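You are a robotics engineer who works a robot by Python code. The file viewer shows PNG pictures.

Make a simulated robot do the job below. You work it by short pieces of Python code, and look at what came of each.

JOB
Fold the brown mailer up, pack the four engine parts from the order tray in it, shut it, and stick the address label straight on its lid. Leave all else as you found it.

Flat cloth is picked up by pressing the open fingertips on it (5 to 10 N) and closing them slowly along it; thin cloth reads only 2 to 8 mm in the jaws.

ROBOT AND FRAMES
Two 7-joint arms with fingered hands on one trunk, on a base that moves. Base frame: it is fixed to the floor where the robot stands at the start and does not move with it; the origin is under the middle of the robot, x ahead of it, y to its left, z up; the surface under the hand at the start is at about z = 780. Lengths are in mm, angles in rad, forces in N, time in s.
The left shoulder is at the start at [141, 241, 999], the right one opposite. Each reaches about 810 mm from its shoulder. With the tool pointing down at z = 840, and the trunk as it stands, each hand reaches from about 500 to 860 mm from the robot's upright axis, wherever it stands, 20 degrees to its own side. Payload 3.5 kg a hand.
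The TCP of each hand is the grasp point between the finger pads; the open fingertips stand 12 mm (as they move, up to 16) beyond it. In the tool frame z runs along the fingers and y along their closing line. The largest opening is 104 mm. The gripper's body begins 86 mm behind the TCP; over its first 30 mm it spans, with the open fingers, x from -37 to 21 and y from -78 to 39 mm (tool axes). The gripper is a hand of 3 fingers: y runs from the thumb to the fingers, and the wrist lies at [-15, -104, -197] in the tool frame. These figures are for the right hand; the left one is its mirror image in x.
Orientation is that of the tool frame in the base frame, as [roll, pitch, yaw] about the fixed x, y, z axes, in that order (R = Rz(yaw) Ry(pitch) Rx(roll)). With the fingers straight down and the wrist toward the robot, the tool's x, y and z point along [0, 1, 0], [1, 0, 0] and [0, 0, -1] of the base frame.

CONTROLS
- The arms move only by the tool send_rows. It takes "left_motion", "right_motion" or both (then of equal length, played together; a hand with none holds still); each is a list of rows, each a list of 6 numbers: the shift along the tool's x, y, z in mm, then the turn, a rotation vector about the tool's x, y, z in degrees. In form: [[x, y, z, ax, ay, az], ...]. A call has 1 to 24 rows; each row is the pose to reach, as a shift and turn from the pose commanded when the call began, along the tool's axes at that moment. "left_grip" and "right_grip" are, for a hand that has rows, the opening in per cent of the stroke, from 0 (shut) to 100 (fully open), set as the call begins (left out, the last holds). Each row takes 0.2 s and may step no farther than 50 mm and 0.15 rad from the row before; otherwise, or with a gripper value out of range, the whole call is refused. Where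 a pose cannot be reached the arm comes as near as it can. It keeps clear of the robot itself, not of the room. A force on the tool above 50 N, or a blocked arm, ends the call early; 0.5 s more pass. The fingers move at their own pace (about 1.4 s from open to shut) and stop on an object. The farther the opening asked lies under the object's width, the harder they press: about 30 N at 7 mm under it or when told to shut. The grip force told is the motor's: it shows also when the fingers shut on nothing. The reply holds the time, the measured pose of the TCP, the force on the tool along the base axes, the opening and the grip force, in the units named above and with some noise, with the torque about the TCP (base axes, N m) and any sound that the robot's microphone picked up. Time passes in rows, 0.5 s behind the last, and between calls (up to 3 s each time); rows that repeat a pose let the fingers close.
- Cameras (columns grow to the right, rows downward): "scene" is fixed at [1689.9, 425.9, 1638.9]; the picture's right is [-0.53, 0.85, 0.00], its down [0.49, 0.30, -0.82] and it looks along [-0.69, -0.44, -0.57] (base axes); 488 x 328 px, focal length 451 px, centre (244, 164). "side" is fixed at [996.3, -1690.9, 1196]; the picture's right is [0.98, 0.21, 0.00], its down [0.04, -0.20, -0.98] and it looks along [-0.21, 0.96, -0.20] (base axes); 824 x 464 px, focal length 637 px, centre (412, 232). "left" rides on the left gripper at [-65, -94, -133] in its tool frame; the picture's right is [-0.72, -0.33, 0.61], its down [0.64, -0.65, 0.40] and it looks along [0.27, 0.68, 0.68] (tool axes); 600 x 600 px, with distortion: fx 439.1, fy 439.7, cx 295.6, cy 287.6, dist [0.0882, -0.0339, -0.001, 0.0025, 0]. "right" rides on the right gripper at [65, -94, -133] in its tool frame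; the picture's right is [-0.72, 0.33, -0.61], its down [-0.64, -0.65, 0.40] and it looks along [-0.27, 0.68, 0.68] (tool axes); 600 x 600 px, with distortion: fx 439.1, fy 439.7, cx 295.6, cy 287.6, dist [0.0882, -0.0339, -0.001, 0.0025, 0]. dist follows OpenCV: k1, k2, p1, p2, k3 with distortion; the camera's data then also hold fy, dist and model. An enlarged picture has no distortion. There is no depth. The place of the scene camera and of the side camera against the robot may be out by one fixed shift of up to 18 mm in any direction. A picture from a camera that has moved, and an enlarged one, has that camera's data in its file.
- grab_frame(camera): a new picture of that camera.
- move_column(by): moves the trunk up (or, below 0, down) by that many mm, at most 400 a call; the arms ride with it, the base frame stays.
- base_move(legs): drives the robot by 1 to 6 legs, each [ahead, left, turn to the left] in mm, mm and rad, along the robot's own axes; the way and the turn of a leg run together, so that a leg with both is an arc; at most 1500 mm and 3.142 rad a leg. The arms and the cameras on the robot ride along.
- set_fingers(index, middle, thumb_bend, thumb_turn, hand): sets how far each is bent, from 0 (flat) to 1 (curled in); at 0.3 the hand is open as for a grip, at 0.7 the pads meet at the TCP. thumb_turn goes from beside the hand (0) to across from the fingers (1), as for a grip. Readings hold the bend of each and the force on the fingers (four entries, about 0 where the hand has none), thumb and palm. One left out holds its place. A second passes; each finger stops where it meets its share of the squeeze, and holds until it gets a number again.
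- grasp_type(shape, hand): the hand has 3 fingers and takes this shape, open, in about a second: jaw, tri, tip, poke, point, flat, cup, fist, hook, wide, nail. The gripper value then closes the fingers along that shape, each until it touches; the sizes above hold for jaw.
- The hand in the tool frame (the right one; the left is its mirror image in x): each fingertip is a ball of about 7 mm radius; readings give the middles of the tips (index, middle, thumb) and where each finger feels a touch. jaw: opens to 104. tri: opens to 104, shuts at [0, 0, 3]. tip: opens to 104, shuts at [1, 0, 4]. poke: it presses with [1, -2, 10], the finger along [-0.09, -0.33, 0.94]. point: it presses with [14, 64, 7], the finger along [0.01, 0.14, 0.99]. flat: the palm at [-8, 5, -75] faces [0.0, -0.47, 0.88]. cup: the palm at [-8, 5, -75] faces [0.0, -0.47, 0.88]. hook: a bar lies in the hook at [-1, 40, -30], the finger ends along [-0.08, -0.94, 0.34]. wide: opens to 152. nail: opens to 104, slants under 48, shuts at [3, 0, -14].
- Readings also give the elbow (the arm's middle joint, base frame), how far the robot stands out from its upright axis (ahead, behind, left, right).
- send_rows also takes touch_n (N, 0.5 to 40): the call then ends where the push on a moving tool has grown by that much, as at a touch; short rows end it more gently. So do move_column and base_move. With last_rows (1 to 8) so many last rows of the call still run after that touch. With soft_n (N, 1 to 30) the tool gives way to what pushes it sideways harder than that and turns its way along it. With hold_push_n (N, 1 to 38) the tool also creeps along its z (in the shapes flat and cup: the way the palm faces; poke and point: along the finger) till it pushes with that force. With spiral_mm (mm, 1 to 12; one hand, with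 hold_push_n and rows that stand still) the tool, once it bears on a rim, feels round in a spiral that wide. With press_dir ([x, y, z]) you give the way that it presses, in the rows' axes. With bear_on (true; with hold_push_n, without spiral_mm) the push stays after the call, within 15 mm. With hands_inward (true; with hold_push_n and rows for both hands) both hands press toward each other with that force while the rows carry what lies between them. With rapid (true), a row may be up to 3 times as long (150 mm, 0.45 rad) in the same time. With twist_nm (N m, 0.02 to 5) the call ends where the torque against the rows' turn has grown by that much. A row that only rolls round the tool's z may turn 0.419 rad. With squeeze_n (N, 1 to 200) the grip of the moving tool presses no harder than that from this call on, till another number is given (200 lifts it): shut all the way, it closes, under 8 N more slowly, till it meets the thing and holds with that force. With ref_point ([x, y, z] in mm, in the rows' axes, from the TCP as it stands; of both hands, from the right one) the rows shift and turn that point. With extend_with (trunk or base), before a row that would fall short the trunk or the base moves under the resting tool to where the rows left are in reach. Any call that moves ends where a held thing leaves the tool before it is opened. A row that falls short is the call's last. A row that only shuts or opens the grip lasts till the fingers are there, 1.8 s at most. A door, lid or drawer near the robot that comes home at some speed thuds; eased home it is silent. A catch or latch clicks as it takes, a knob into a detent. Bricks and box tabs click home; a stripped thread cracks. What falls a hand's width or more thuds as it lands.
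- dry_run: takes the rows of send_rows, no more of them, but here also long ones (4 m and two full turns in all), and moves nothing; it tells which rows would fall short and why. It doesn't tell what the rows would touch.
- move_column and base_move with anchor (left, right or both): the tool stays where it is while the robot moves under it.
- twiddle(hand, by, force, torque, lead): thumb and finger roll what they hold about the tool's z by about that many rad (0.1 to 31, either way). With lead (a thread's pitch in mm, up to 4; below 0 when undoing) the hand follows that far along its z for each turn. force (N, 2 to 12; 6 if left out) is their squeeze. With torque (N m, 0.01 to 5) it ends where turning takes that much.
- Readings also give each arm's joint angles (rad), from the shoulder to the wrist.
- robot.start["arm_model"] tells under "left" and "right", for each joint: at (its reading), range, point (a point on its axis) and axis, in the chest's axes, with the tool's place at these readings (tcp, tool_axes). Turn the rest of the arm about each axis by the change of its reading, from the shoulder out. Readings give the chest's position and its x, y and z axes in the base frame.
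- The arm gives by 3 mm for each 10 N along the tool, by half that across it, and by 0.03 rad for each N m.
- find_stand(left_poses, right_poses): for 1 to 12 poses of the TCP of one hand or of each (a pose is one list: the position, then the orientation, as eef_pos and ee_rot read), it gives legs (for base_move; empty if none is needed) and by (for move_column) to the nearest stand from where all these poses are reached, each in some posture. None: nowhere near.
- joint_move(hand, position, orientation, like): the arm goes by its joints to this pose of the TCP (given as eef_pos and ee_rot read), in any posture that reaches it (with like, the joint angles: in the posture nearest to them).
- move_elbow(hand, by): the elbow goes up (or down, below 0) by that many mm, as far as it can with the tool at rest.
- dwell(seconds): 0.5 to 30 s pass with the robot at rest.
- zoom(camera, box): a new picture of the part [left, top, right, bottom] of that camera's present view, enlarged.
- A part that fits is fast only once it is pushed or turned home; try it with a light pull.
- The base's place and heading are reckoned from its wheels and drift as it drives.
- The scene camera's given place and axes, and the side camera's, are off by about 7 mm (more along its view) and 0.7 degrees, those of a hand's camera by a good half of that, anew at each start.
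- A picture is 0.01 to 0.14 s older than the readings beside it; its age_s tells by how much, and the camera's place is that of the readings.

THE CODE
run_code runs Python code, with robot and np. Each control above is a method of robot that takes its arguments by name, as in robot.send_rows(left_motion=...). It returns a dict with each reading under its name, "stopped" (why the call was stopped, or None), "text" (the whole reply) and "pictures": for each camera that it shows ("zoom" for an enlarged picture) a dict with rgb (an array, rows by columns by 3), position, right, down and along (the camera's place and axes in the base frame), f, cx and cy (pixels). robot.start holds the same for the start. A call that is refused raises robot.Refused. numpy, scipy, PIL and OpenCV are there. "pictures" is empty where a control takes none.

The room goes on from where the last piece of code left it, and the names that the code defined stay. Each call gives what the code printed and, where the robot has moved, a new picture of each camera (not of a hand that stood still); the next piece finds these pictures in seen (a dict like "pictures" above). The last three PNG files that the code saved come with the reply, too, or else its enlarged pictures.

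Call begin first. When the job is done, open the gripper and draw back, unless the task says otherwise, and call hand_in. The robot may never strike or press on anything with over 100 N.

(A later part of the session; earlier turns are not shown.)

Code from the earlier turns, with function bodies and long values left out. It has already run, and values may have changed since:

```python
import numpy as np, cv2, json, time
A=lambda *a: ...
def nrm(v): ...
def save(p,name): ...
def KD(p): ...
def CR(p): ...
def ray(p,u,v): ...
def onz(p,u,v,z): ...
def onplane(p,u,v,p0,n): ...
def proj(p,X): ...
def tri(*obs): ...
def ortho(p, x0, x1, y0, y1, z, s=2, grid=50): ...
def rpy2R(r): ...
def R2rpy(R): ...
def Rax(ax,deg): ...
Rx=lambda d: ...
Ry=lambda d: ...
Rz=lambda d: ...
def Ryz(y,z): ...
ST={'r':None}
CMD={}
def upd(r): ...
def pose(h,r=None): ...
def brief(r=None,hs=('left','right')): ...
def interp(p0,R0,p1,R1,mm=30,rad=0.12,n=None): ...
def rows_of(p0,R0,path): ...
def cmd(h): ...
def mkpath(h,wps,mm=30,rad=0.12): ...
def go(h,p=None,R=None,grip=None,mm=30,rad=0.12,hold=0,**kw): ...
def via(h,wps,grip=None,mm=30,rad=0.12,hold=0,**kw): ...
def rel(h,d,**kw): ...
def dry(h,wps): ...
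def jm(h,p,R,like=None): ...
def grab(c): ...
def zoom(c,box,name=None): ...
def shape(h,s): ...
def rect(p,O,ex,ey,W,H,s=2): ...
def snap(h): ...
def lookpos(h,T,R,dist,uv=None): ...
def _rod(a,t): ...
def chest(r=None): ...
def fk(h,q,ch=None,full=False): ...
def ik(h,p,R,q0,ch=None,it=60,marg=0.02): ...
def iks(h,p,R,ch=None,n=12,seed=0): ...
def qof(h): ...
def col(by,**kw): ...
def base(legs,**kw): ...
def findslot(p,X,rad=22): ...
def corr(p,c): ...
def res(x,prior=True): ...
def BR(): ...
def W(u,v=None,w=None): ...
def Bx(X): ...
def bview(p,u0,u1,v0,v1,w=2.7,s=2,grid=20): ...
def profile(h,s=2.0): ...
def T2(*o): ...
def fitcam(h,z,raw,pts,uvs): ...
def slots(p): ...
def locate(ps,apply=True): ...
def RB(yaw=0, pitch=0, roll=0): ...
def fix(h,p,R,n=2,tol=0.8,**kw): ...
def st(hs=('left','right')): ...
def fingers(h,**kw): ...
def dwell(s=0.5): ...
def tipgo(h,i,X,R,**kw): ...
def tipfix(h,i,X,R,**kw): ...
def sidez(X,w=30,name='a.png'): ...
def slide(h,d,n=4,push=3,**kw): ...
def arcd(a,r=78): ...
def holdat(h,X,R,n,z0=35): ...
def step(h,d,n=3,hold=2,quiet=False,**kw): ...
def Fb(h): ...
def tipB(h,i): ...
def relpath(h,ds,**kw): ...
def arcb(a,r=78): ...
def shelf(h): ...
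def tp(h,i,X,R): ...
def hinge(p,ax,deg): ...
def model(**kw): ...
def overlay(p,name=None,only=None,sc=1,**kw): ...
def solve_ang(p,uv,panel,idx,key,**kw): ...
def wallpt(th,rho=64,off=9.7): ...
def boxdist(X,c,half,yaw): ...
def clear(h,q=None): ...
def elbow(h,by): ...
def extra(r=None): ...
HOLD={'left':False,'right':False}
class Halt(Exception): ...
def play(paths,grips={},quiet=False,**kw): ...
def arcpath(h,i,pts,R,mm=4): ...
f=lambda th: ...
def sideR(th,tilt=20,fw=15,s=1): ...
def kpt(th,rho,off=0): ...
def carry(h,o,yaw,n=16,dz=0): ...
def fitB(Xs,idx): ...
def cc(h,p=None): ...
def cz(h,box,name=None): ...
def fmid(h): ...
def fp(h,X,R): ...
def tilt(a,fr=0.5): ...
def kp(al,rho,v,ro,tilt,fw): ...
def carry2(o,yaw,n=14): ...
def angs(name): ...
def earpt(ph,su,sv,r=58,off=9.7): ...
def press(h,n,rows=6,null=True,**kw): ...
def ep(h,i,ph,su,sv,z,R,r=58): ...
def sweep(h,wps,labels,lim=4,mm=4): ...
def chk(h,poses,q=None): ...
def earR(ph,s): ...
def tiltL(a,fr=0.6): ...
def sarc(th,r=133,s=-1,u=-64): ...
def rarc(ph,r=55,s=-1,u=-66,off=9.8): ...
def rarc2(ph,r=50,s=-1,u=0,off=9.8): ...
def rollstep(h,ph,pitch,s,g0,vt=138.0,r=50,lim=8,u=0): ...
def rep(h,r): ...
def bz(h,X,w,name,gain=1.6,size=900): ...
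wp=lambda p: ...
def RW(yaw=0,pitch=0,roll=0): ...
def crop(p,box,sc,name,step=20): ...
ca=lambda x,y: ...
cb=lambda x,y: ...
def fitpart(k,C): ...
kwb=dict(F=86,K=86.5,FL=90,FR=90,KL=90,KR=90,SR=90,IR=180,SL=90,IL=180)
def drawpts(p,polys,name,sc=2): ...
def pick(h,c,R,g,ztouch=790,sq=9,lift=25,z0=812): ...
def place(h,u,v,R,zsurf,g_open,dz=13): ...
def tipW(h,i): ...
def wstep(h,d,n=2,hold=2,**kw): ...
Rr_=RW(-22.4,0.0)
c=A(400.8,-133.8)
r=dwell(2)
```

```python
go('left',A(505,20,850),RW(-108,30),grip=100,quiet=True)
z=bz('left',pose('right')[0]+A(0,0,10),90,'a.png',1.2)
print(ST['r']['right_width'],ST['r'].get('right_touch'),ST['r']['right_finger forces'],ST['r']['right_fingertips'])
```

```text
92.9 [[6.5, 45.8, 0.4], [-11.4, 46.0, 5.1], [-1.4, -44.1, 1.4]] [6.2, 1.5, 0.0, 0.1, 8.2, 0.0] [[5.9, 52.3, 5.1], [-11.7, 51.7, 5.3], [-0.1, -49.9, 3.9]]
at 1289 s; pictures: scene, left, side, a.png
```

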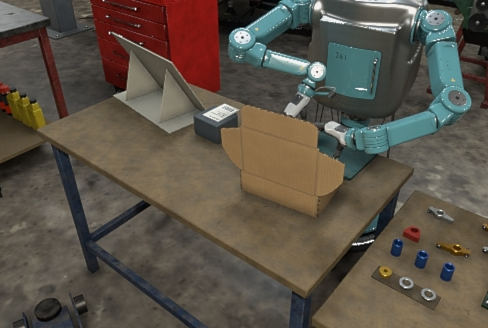

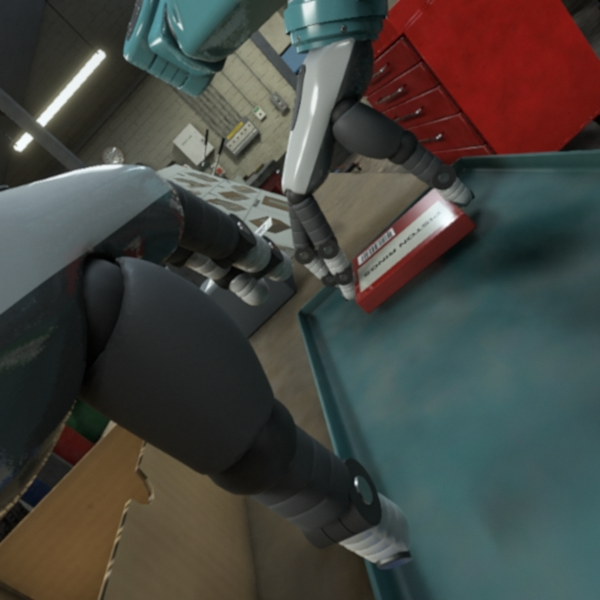

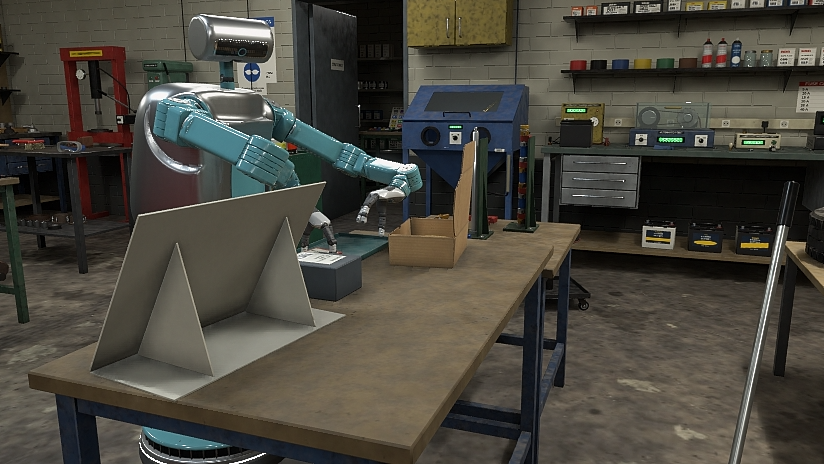

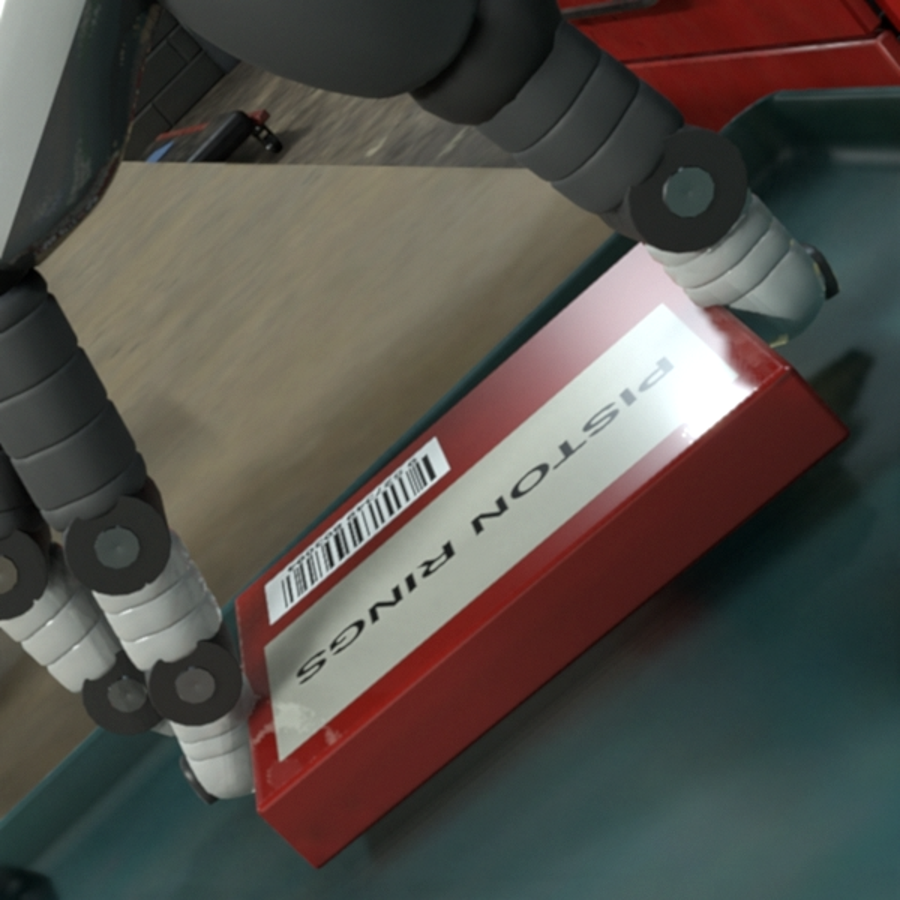

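```python
r=step('right',[0,0,-7],n=4,hold=1,quiet=True,touch_n=1.5); print(r['stopped'],pose('right')[0])
HOLD['right']=False
r=upd(robot.send_rows(right_motion=[[0]*6]*4,right_grip=100,squeeze_n=9)); CMD.clear()
wstep('right',[0,0,32],n=4)
for kw in [dict(index=0.45,middle=0.45,thumb_bend=0.3),dict(thumb_bend=0.2),dict(thumb_bend=0.1)]:
    r=fingers('right',**kw); print(kw,r['right_fingertips'],r['right_bend'],r['right_width'])
r=fingers('right',thumb_bend=0.2); print(r['right_fingertips'],r['right_bend'])
z=bz('left',pose('right')[0]+A(0,0,10),100,'a.png',1.2)
```

```text
stopped in row 5 (right hand): the force on the tool changed by as much as was asked; the commanded pose now lies on the row's line, as far along as the tool got [ 401.1 -133.9  796.6]
[0, 0, 32] tcp [ 400.1 -134.7  830. ] thumb [ 345.  -112.1  828.1] [-0.2, 0.3, 0.1] [0.0, 0.1, 0.1, 0.1, 0.1, 0.0]
{'index': 0.45, 'middle': 0.45, 'thumb_bend': 0.3} [[7.0, 54.7, 4.6], [-11.1, 40.1, 3.4], [0.0, -59.6, 1.8]] [0.33, 0.44, 0.33, 0.97] 99.4
{'thumb_bend': 0.2} [[7.2, 59.3, 3.3], [-11.0, 39.6, 4.0], [-0.8, -67.4, -1.8]] [0.3, 0.45, 0.28, 0.97] 111.7
{'thumb_bend': 0.1} [[7.2, 59.3, 3.3], [-11.0, 39.6, 4.0], [-2.2, -74.7, -5.4]] [0.3, 0.45, 0.09, 0.97] 119.0
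[[7.2, 59.3, 3.3], [-11.0, 39.6, 4.0], [-1.7, -67.0, -1.9]] [0.3, 0.45, 0.13, 0.98]
at 1298 s; pictures: scene, right, side, a.png
```

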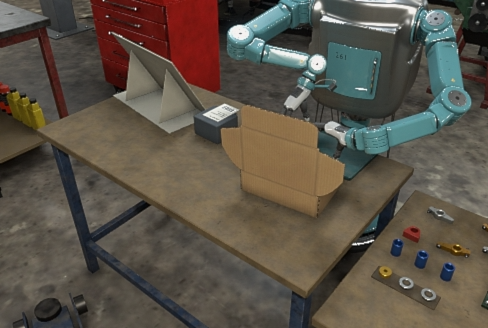

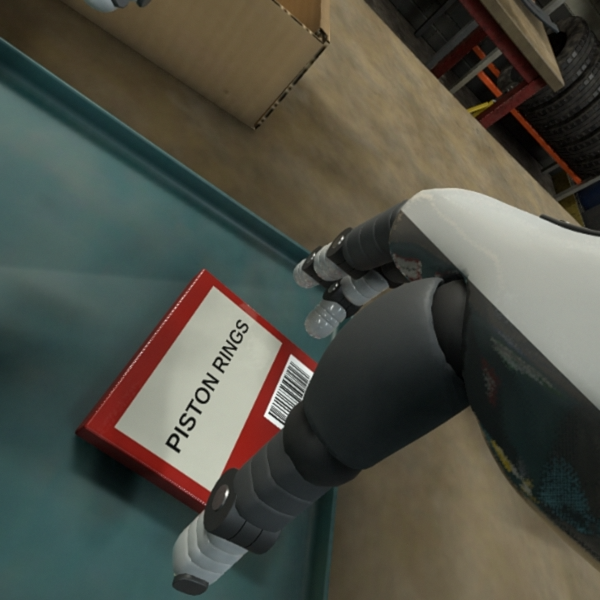

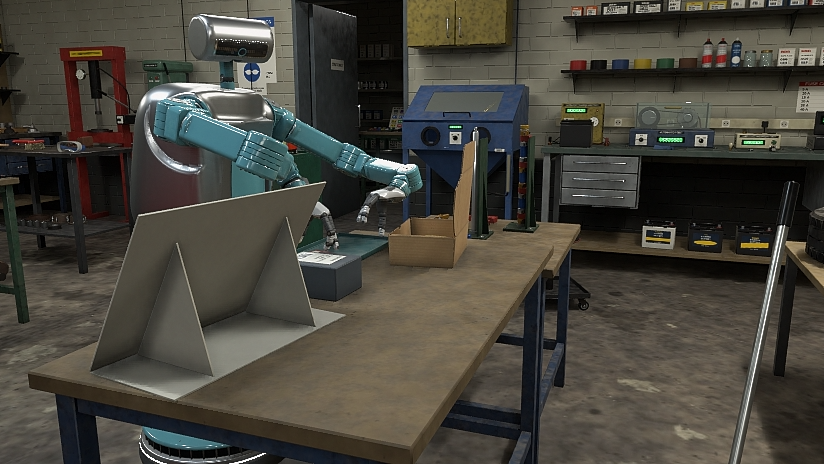

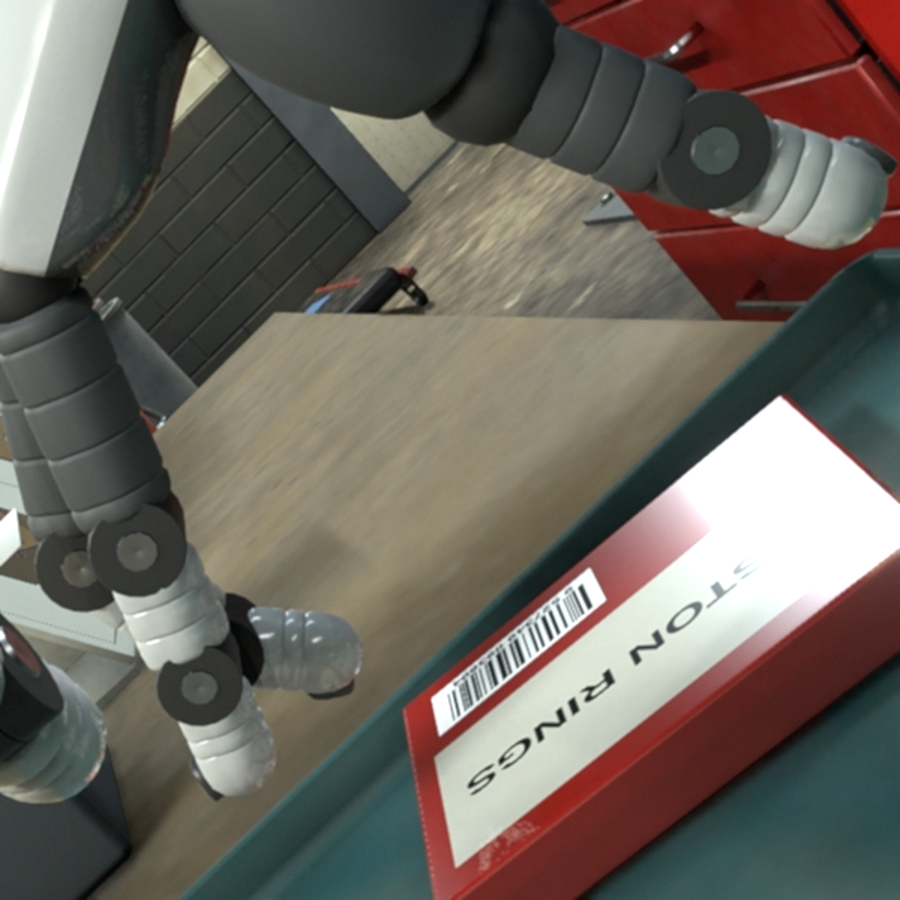

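```python
for i in range(3):
    r=fingers('right',index=0.45,thumb_bend=0.25); print(r['right_fingertips'],r['right_bend'],r['right_width'])
    if r['right_bend'][0]>0.43: break
z=bz('left',pose('right')[0]+A(0,0,10),100,'a.png',1.2)
```

```text
[[6.7, 50.1, 4.3], [-11.0, 39.6, 4.0], [-1.5, -64.1, 0.2]] [0.35, 0.45, 0.33, 0.97] 100.3
[[5.8, 42.5, 4.5], [-11.0, 39.6, 4.0], [-1.5, -64.1, 0.2]] [0.43, 0.45, 0.33, 0.97] 91.1
[[6.4, 38.8, 3.8], [-11.0, 39.6, 4.0], [-0.2, -62.1, 0.6]] [0.45, 0.45, 0.23, 1.0] 86.6
at 1302 s; pictures: scene, right, side, a.png
```

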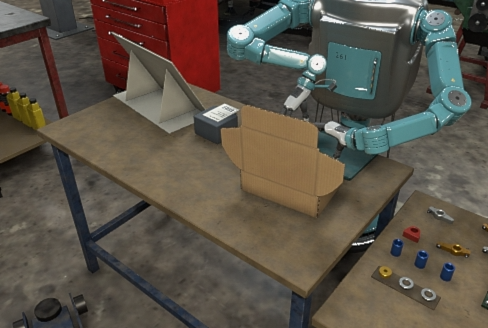

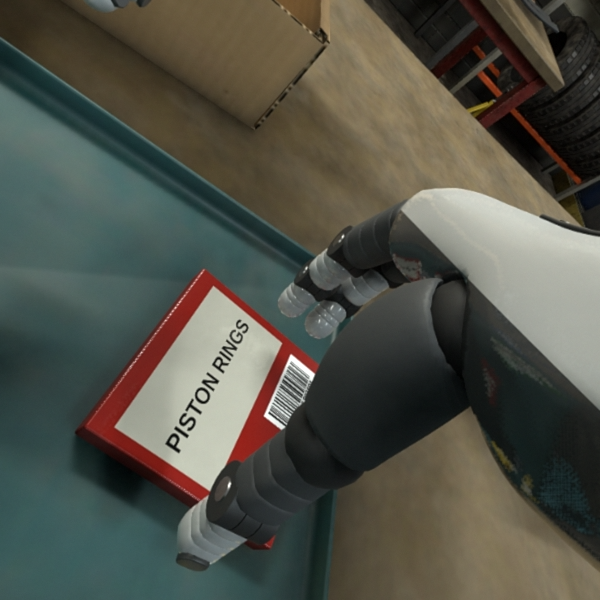

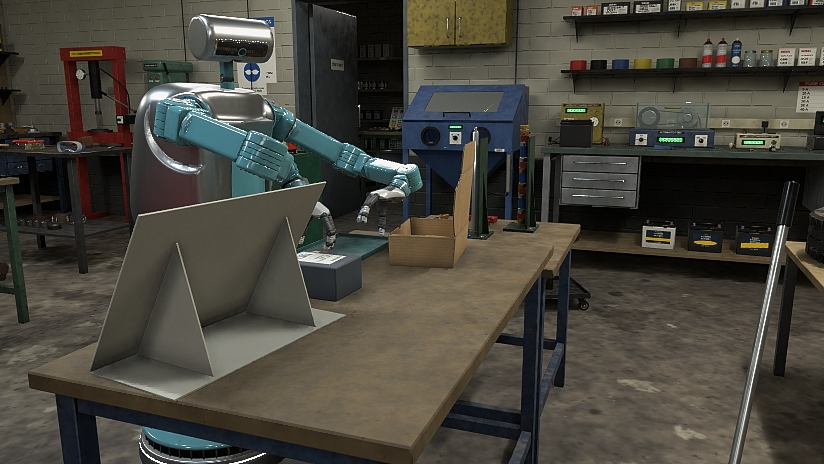

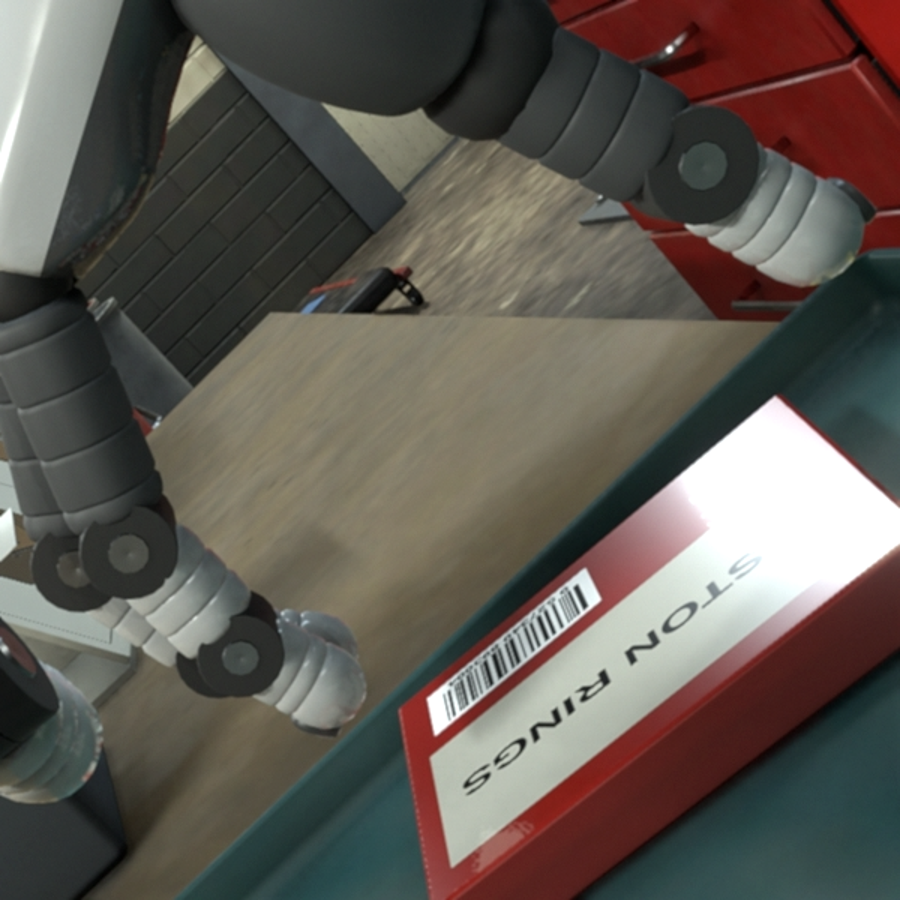

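```python
r=fingers('right',index=0.43,middle=0.43,thumb_bend=0.08); r=fingers('right',thumb_bend=0.08); print(r['right_fingertips'],r['right_bend'])
pr=cc('right'); Cs=[onz(pr,*uv,797) for uv in [(205,270),(84,424)]]; print(Cs)
hd=np.degrees(np.arctan2(*(Cs[0]-Cs[1])[1::-1])); ax=A(np.cos(np.radians(hd)),np.sin(np.radians(hd)),0); c=(Cs[0]+Cs[1])/2+44.2*A(ax[1],-ax[0],0); print(hd,c)
Rr_=RW(hd,1.2); yf=fmid('right')[1]; T=c+ax*(44.3+8.3+3.5-yf); print(T)
go('right',A(T[0],T[1],822),Rr_,mm=6,quiet=True,squeeze_n=12); fix('right',A(T[0],T[1],814),Rr_)
go('right',A(T[0],T[1],790),Rr_,touch_n=1.5,mm=2.5,quiet=True); print('down',pose('right')[0].round(1),ST['r']['right_force'],ST['r']['right_finger forces'],ST['r'].get('right_touch'),ST['r']['right_fingertips'])
z=bz('left',pose('right')[0]+A(0,0,10),100,'a.png',1.2)
```

```text
[[6.2, 41.4, 3.7], [-11.4, 41.7, 4.2], [-1.7, -73.9, -5.0]] [0.43, 0.43, 0.12, 0.97]
[array([ 456.7, -106.8,  797. ]), array([375.1, -72.5, 797. ])]
-22.817879857169586 [ 398.7 -130.4  797. ]
[ 412.1 -136.   797. ]
touch at row 10
down [ 412.6 -133.9  795.2] [-0.4, 0.5, 2.4] [0.1, 1.9, 0.0, 0.1, 0.1, 0.1] [None, [-10.1, 43.2, 13.2], None] [[6.2, 41.4, 3.7], [-11.4, 41.7, 4.2], [-1.7, -73.9, -5.0]]
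at 1308 s; pictures: scene, right, side, a.png
```

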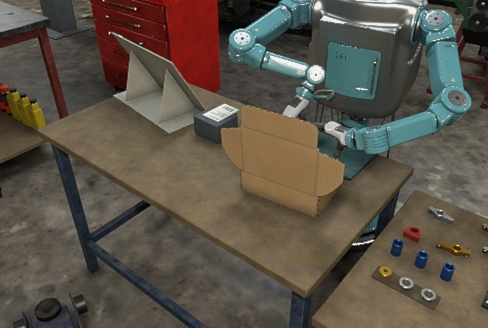

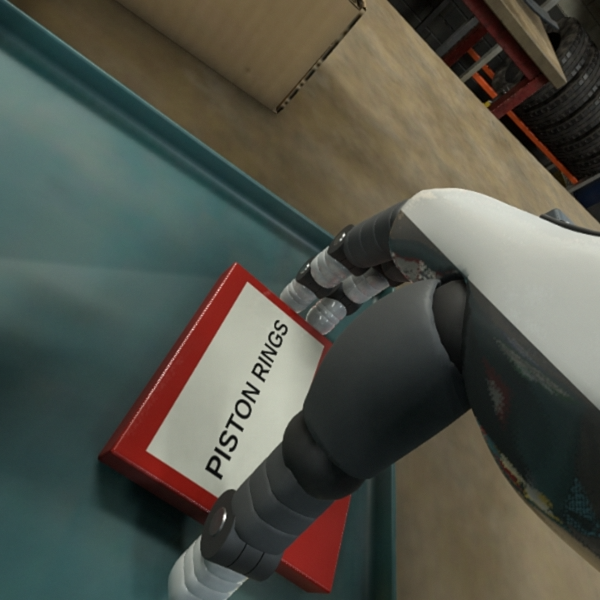

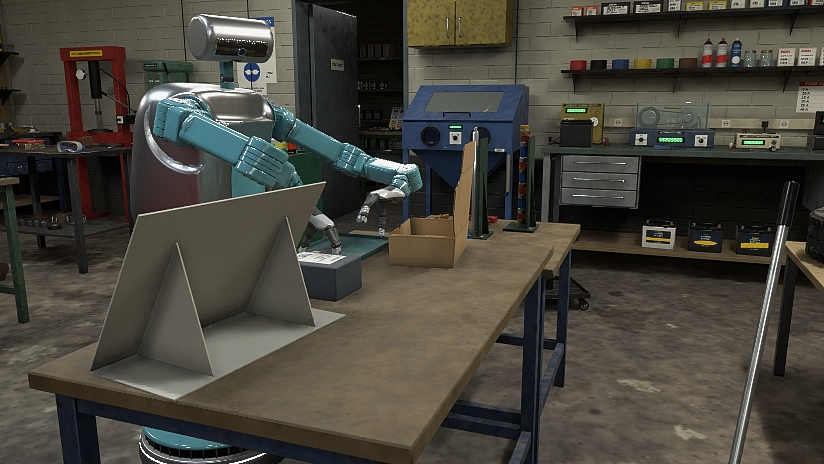

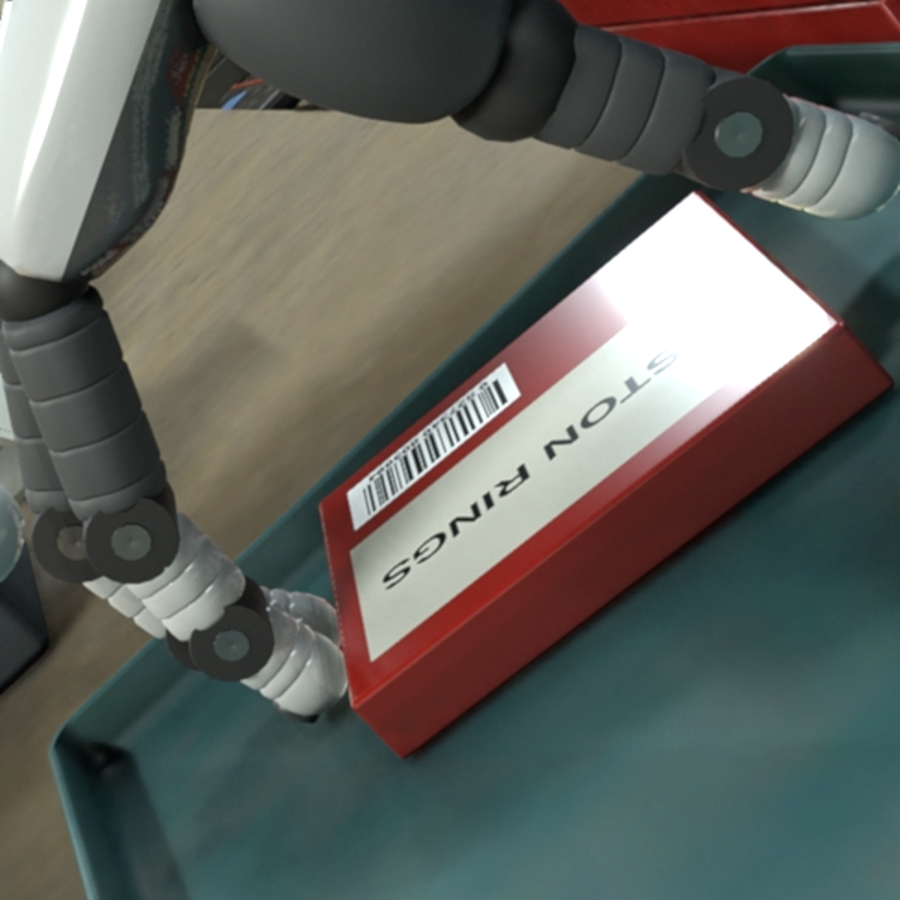

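```python
r=step('right',[0,0,0.6],n=1,hold=1,quiet=True)
for i in range(3):
    r=fingers('right',thumb_bend=0.5); print(r['right_fingertips'],r['right_bend'],r['right_finger forces'],r.get('right_touch'),r['right_force'])
    if r['right_finger forces'][4]>6: break
HOLD['right']=True
r=wstep('right',[0,0,8],n=3,hold=4); print(r['stopped'],r['right_width'],r['right_fingertips'],r.get('right_touch'),r['right_mean force'])
for i in range(2):
    r=dwell(3); print(r['right_width'],r['right_fingertips'],r.get('right_touch'),r['right_finger forces'],r['right_force'])
z=bz('left',pose('right')[0]+A(0,0,10),100,'a.png',1.2)
```

```text
[[4.2, 43.2, 4.0], [-12.5, 43.1, 4.1], [4.3, -58.8, 1.9]] [0.42, 0.43, 0.35, 0.96] [2.8, 3.3, 0.0, 0.0, 5.7, 0.0] [[4.6, 37.5, 3.0], [-11.1, 36.8, 4.7], [3.4, -52.5, -1.8]] [-0.7, -0.9, -0.4]
[[4.2, 43.2, 4.0], [-12.5, 43.1, 4.1], [3.5, -56.8, 2.2]] [0.42, 0.42, 0.37, 0.96] [5.2, 3.1, 0.0, 0.0, 8.4, 0.0] [[5.4, 39.5, 4.2], [-11.5, 38.1, 3.7], [4.7, -51.5, -2.1]] [-0.8, 0.7, -0.2]
[0, 0, 8] tcp [ 412.4 -135.   804.5] thumb [ 361.5 -107.7  802. ] [0.0, -0.1, -1.5] [5.0, 4.7, 0.1, 0.1, 9.6, 0.1]
None 85.5 [[5.7, 44.0, 4.4], [-10.7, 43.7, 3.9], [5.4, -57.5, 1.5]] [[6.9, 38.1, 4.4], [-11.1, 38.4, 3.5], [3.5, -50.3, -0.9]] [-0.05, -0.08, -0.52]
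85.5 [[5.7, 44.0, 4.4], [-10.7, 43.7, 3.9], [5.4, -57.5, 1.5]] [[7.4, 39.1, 3.5], [-10.9, 38.2, 3.7], [4.0, -50.8, -1.0]] [4.9, 4.5, 0.0, 0.1, 9.6, 0.0] [0.4, -0.4, -1.8]
85.5 [[5.7, 44.0, 4.4], [-10.7, 43.7, 3.9], [5.4, -57.5, 1.5]] [[6.8, 39.0, 5.1], [-11.3, 38.5, 3.9], [4.0, -51.3, -0.5]] [5.0, 4.7, 0.0, 0.0, 9.6, 0.1] [-0.4, -0.2, -0.8]
at 1319 s; pictures: scene, right, side, a.png
```

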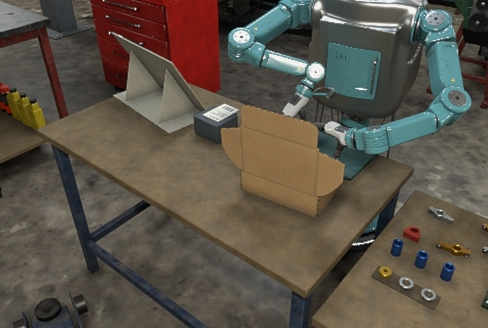

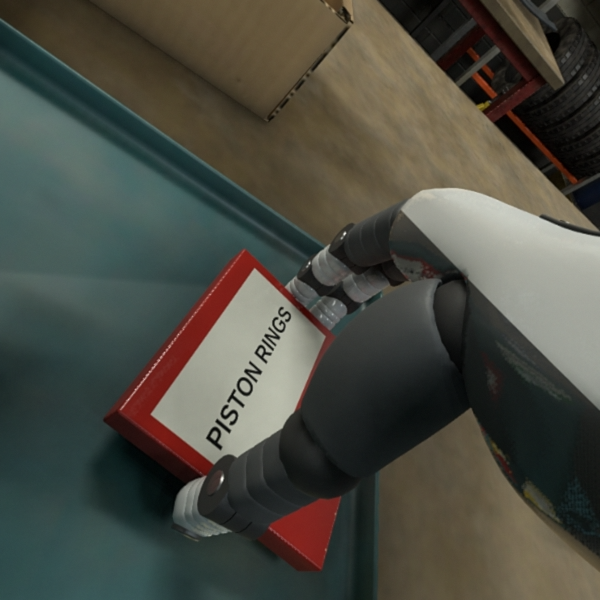

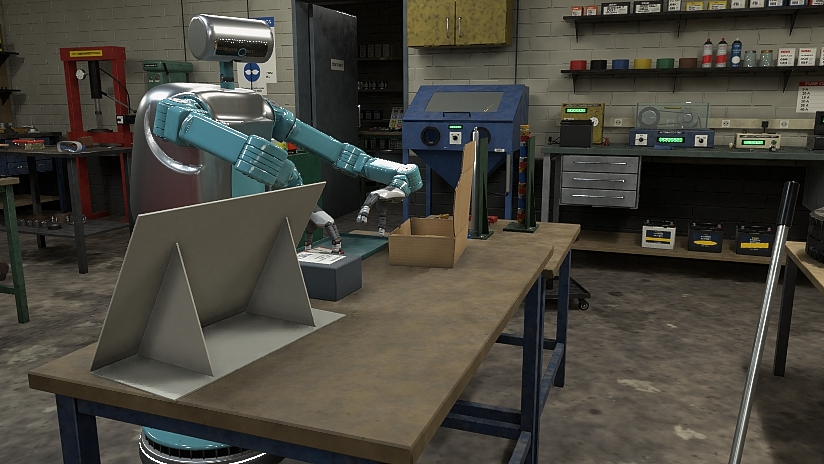

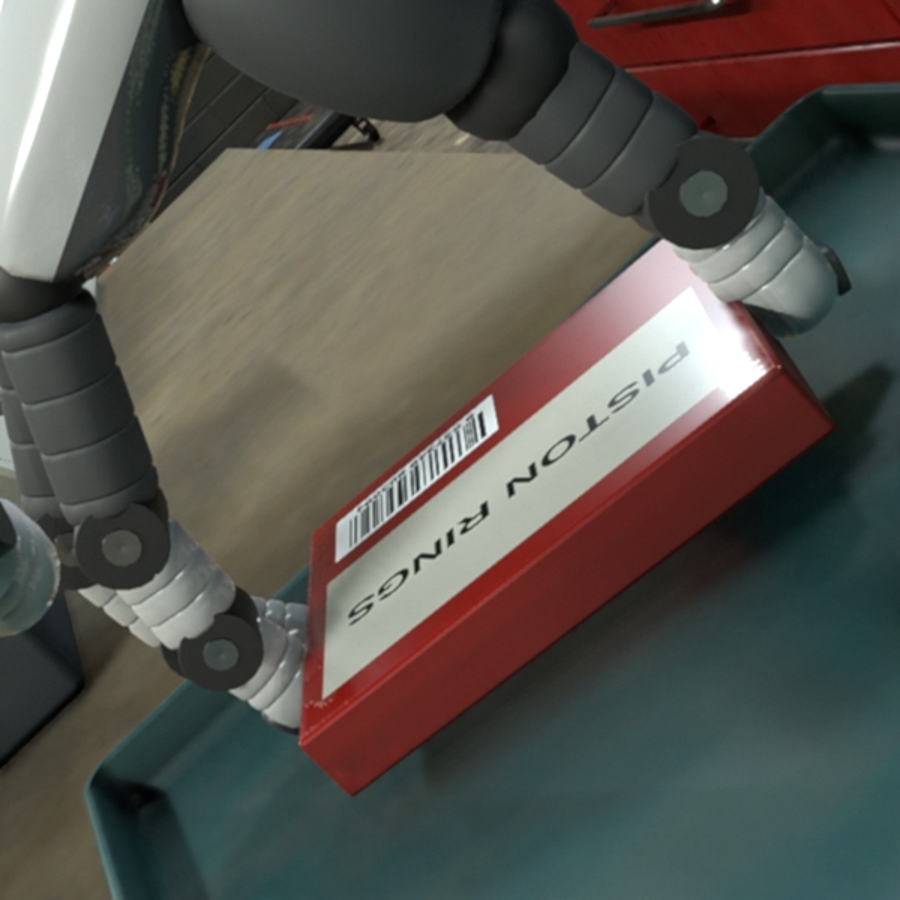

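```python
via('left',[(A(520,120,920),RW(-95,15)),(W(-100,200,185),RB(-55,5))],quiet=True)
Rp=RB(0,1.2)
go('right',A(450,-70,808),Rp,mm=12,rad=0.06,hold=2,quiet=True); r=ST['r']
print(r['right_width'],r['right_fingertips'],r.get('right_touch'),r['right_finger forces'])
pr=cc('right'); p,R=pose('right')
Cs=[R.T@(onz(pr,*uv,p[2]+1.5)-p) for uv in [(245,249),(110,411),(322,570)]]; print(np.round(Cs,1),(Cs[0]+Cs[2])/2)
```

```text
85.5 [[5.7, 44.0, 4.4], [-10.7, 43.7, 3.9], [5.4, -57.5, 1.5]] [[6.9, 38.7, 4.6], [-10.7, 38.2, 4.0], [4.3, -52.1, -1.7]] [5.0, 4.6, 0.0, 0.0, 9.6, 0.1]
[[ 40.3  41.6  -0.5]
 [ 45.9 -49.   -2.8]
 [-45.2 -51.5  -2.7]] [-2.4 -4.9 -1.6]
at 1324 s; pictures: scene, right, left, side
```

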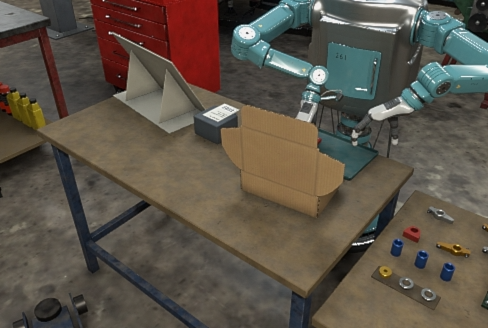

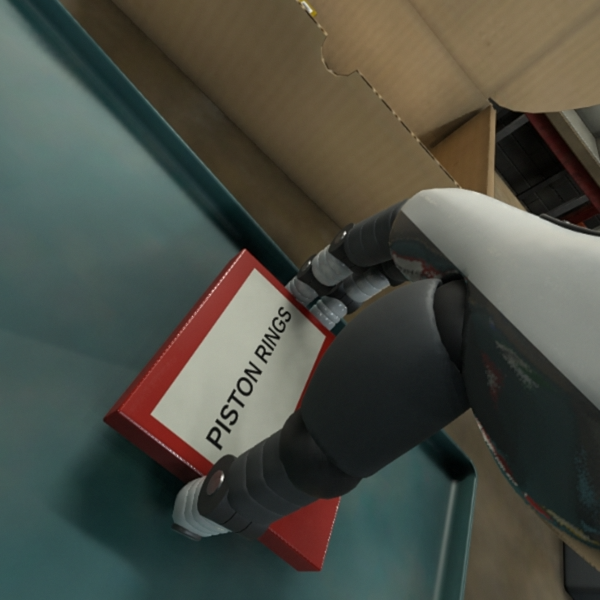

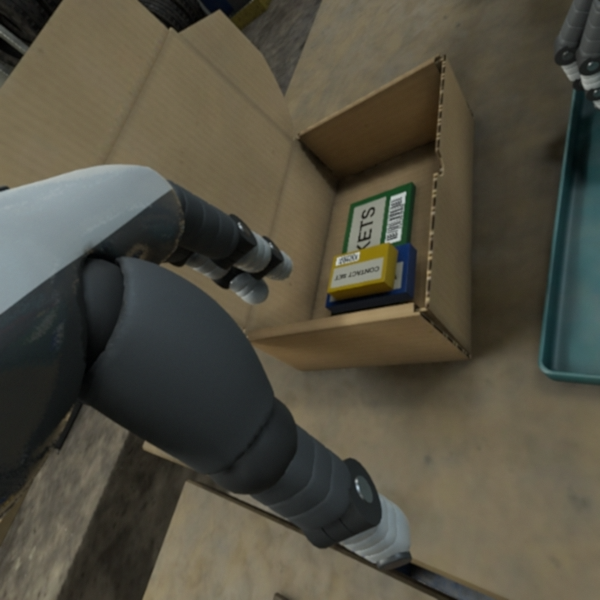

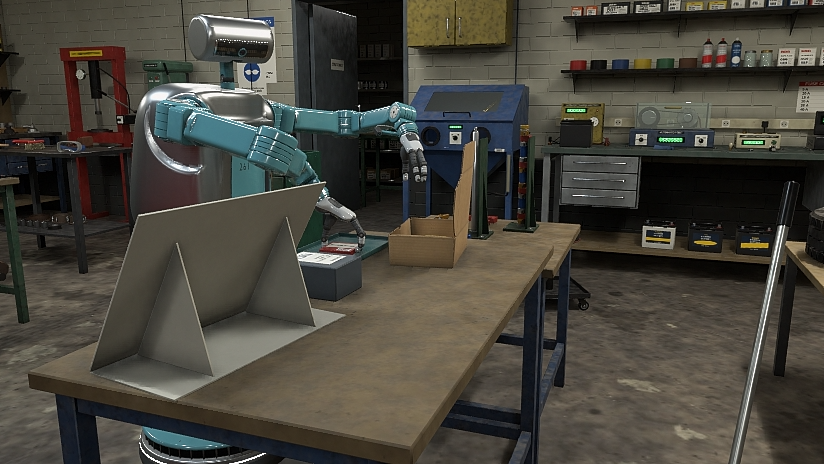

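```python
Rp=RB(2.5,1.2)
via('right',[(A(480,-50,885),Rp),(W(-90,-28,108),Rp),(W(9,-28,108),Rp)],mm=14,rad=0.06,quiet=True)
go('right',W(9,-28,55),Rp,mm=9,quiet=True); fix('right',W(9,-27,46),Rp,n=1)
go('right',W(9,-27,18),Rp,touch_n=1.5,mm=2.5,quiet=True); print('down',Bx(pose('right')[0]),Fb('right'),ST['r']['right_finger forces'])
pl=cc('left')
```

```text
touch at row 12
down [  8.9 -29.6  22.6] [-0.2 -0.6  1.9] [4.9, 4.7, 0.0, 0.0, 9.6, 0.0]
at 1334 s; pictures: scene, right, side
```

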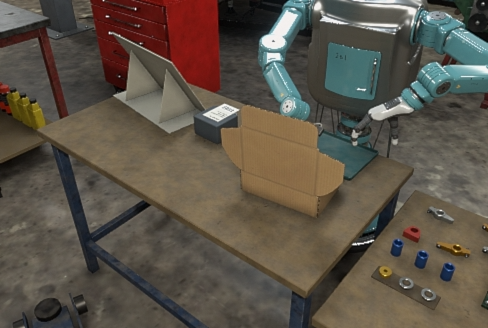

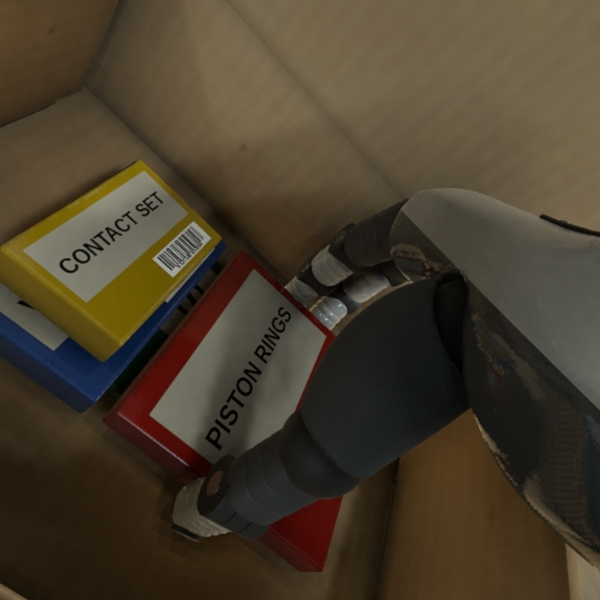

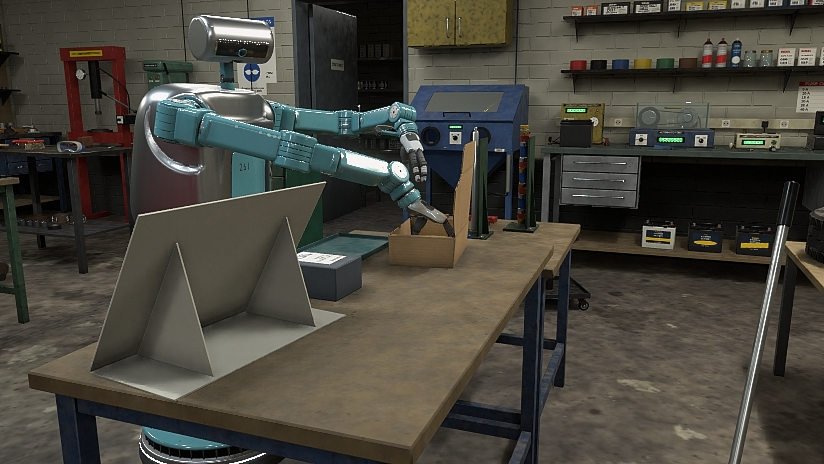

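```python
HOLD['right']=False
r=fingers('right',index=0.38,middle=0.38,thumb_bend=0.22); print(r['right_fingertips'],r['right_finger forces'])
CMD.clear()
p=pose('right')[0]; go('right',p+A(0,0,35),Rp,mm=6,quiet=True,squeeze_n=200); print(ST['r']['right_finger forces'])
go('right',W(0,-28,125),Rp,mm=20,quiet=True)
shape('right','jaw')
go('right',W(-90,-180,190),RB(55,5),grip=60,quiet=True)
pl=cc('left');pr=cc('right')
overlay(pr,'a.png',sc=2,**kwb)
```

```text
[[5.8, 47.8, 3.6], [-10.6, 49.1, 3.9], [-0.3, -68.1, -0.8]] [0.0, 0.0, 0.0, 0.1, 0.0, 0.0]
[0.0, 0.0, 0.0, 0.1, 0.1, 0.0]
at 1341 s; pictures: scene, right, side, a.png
```

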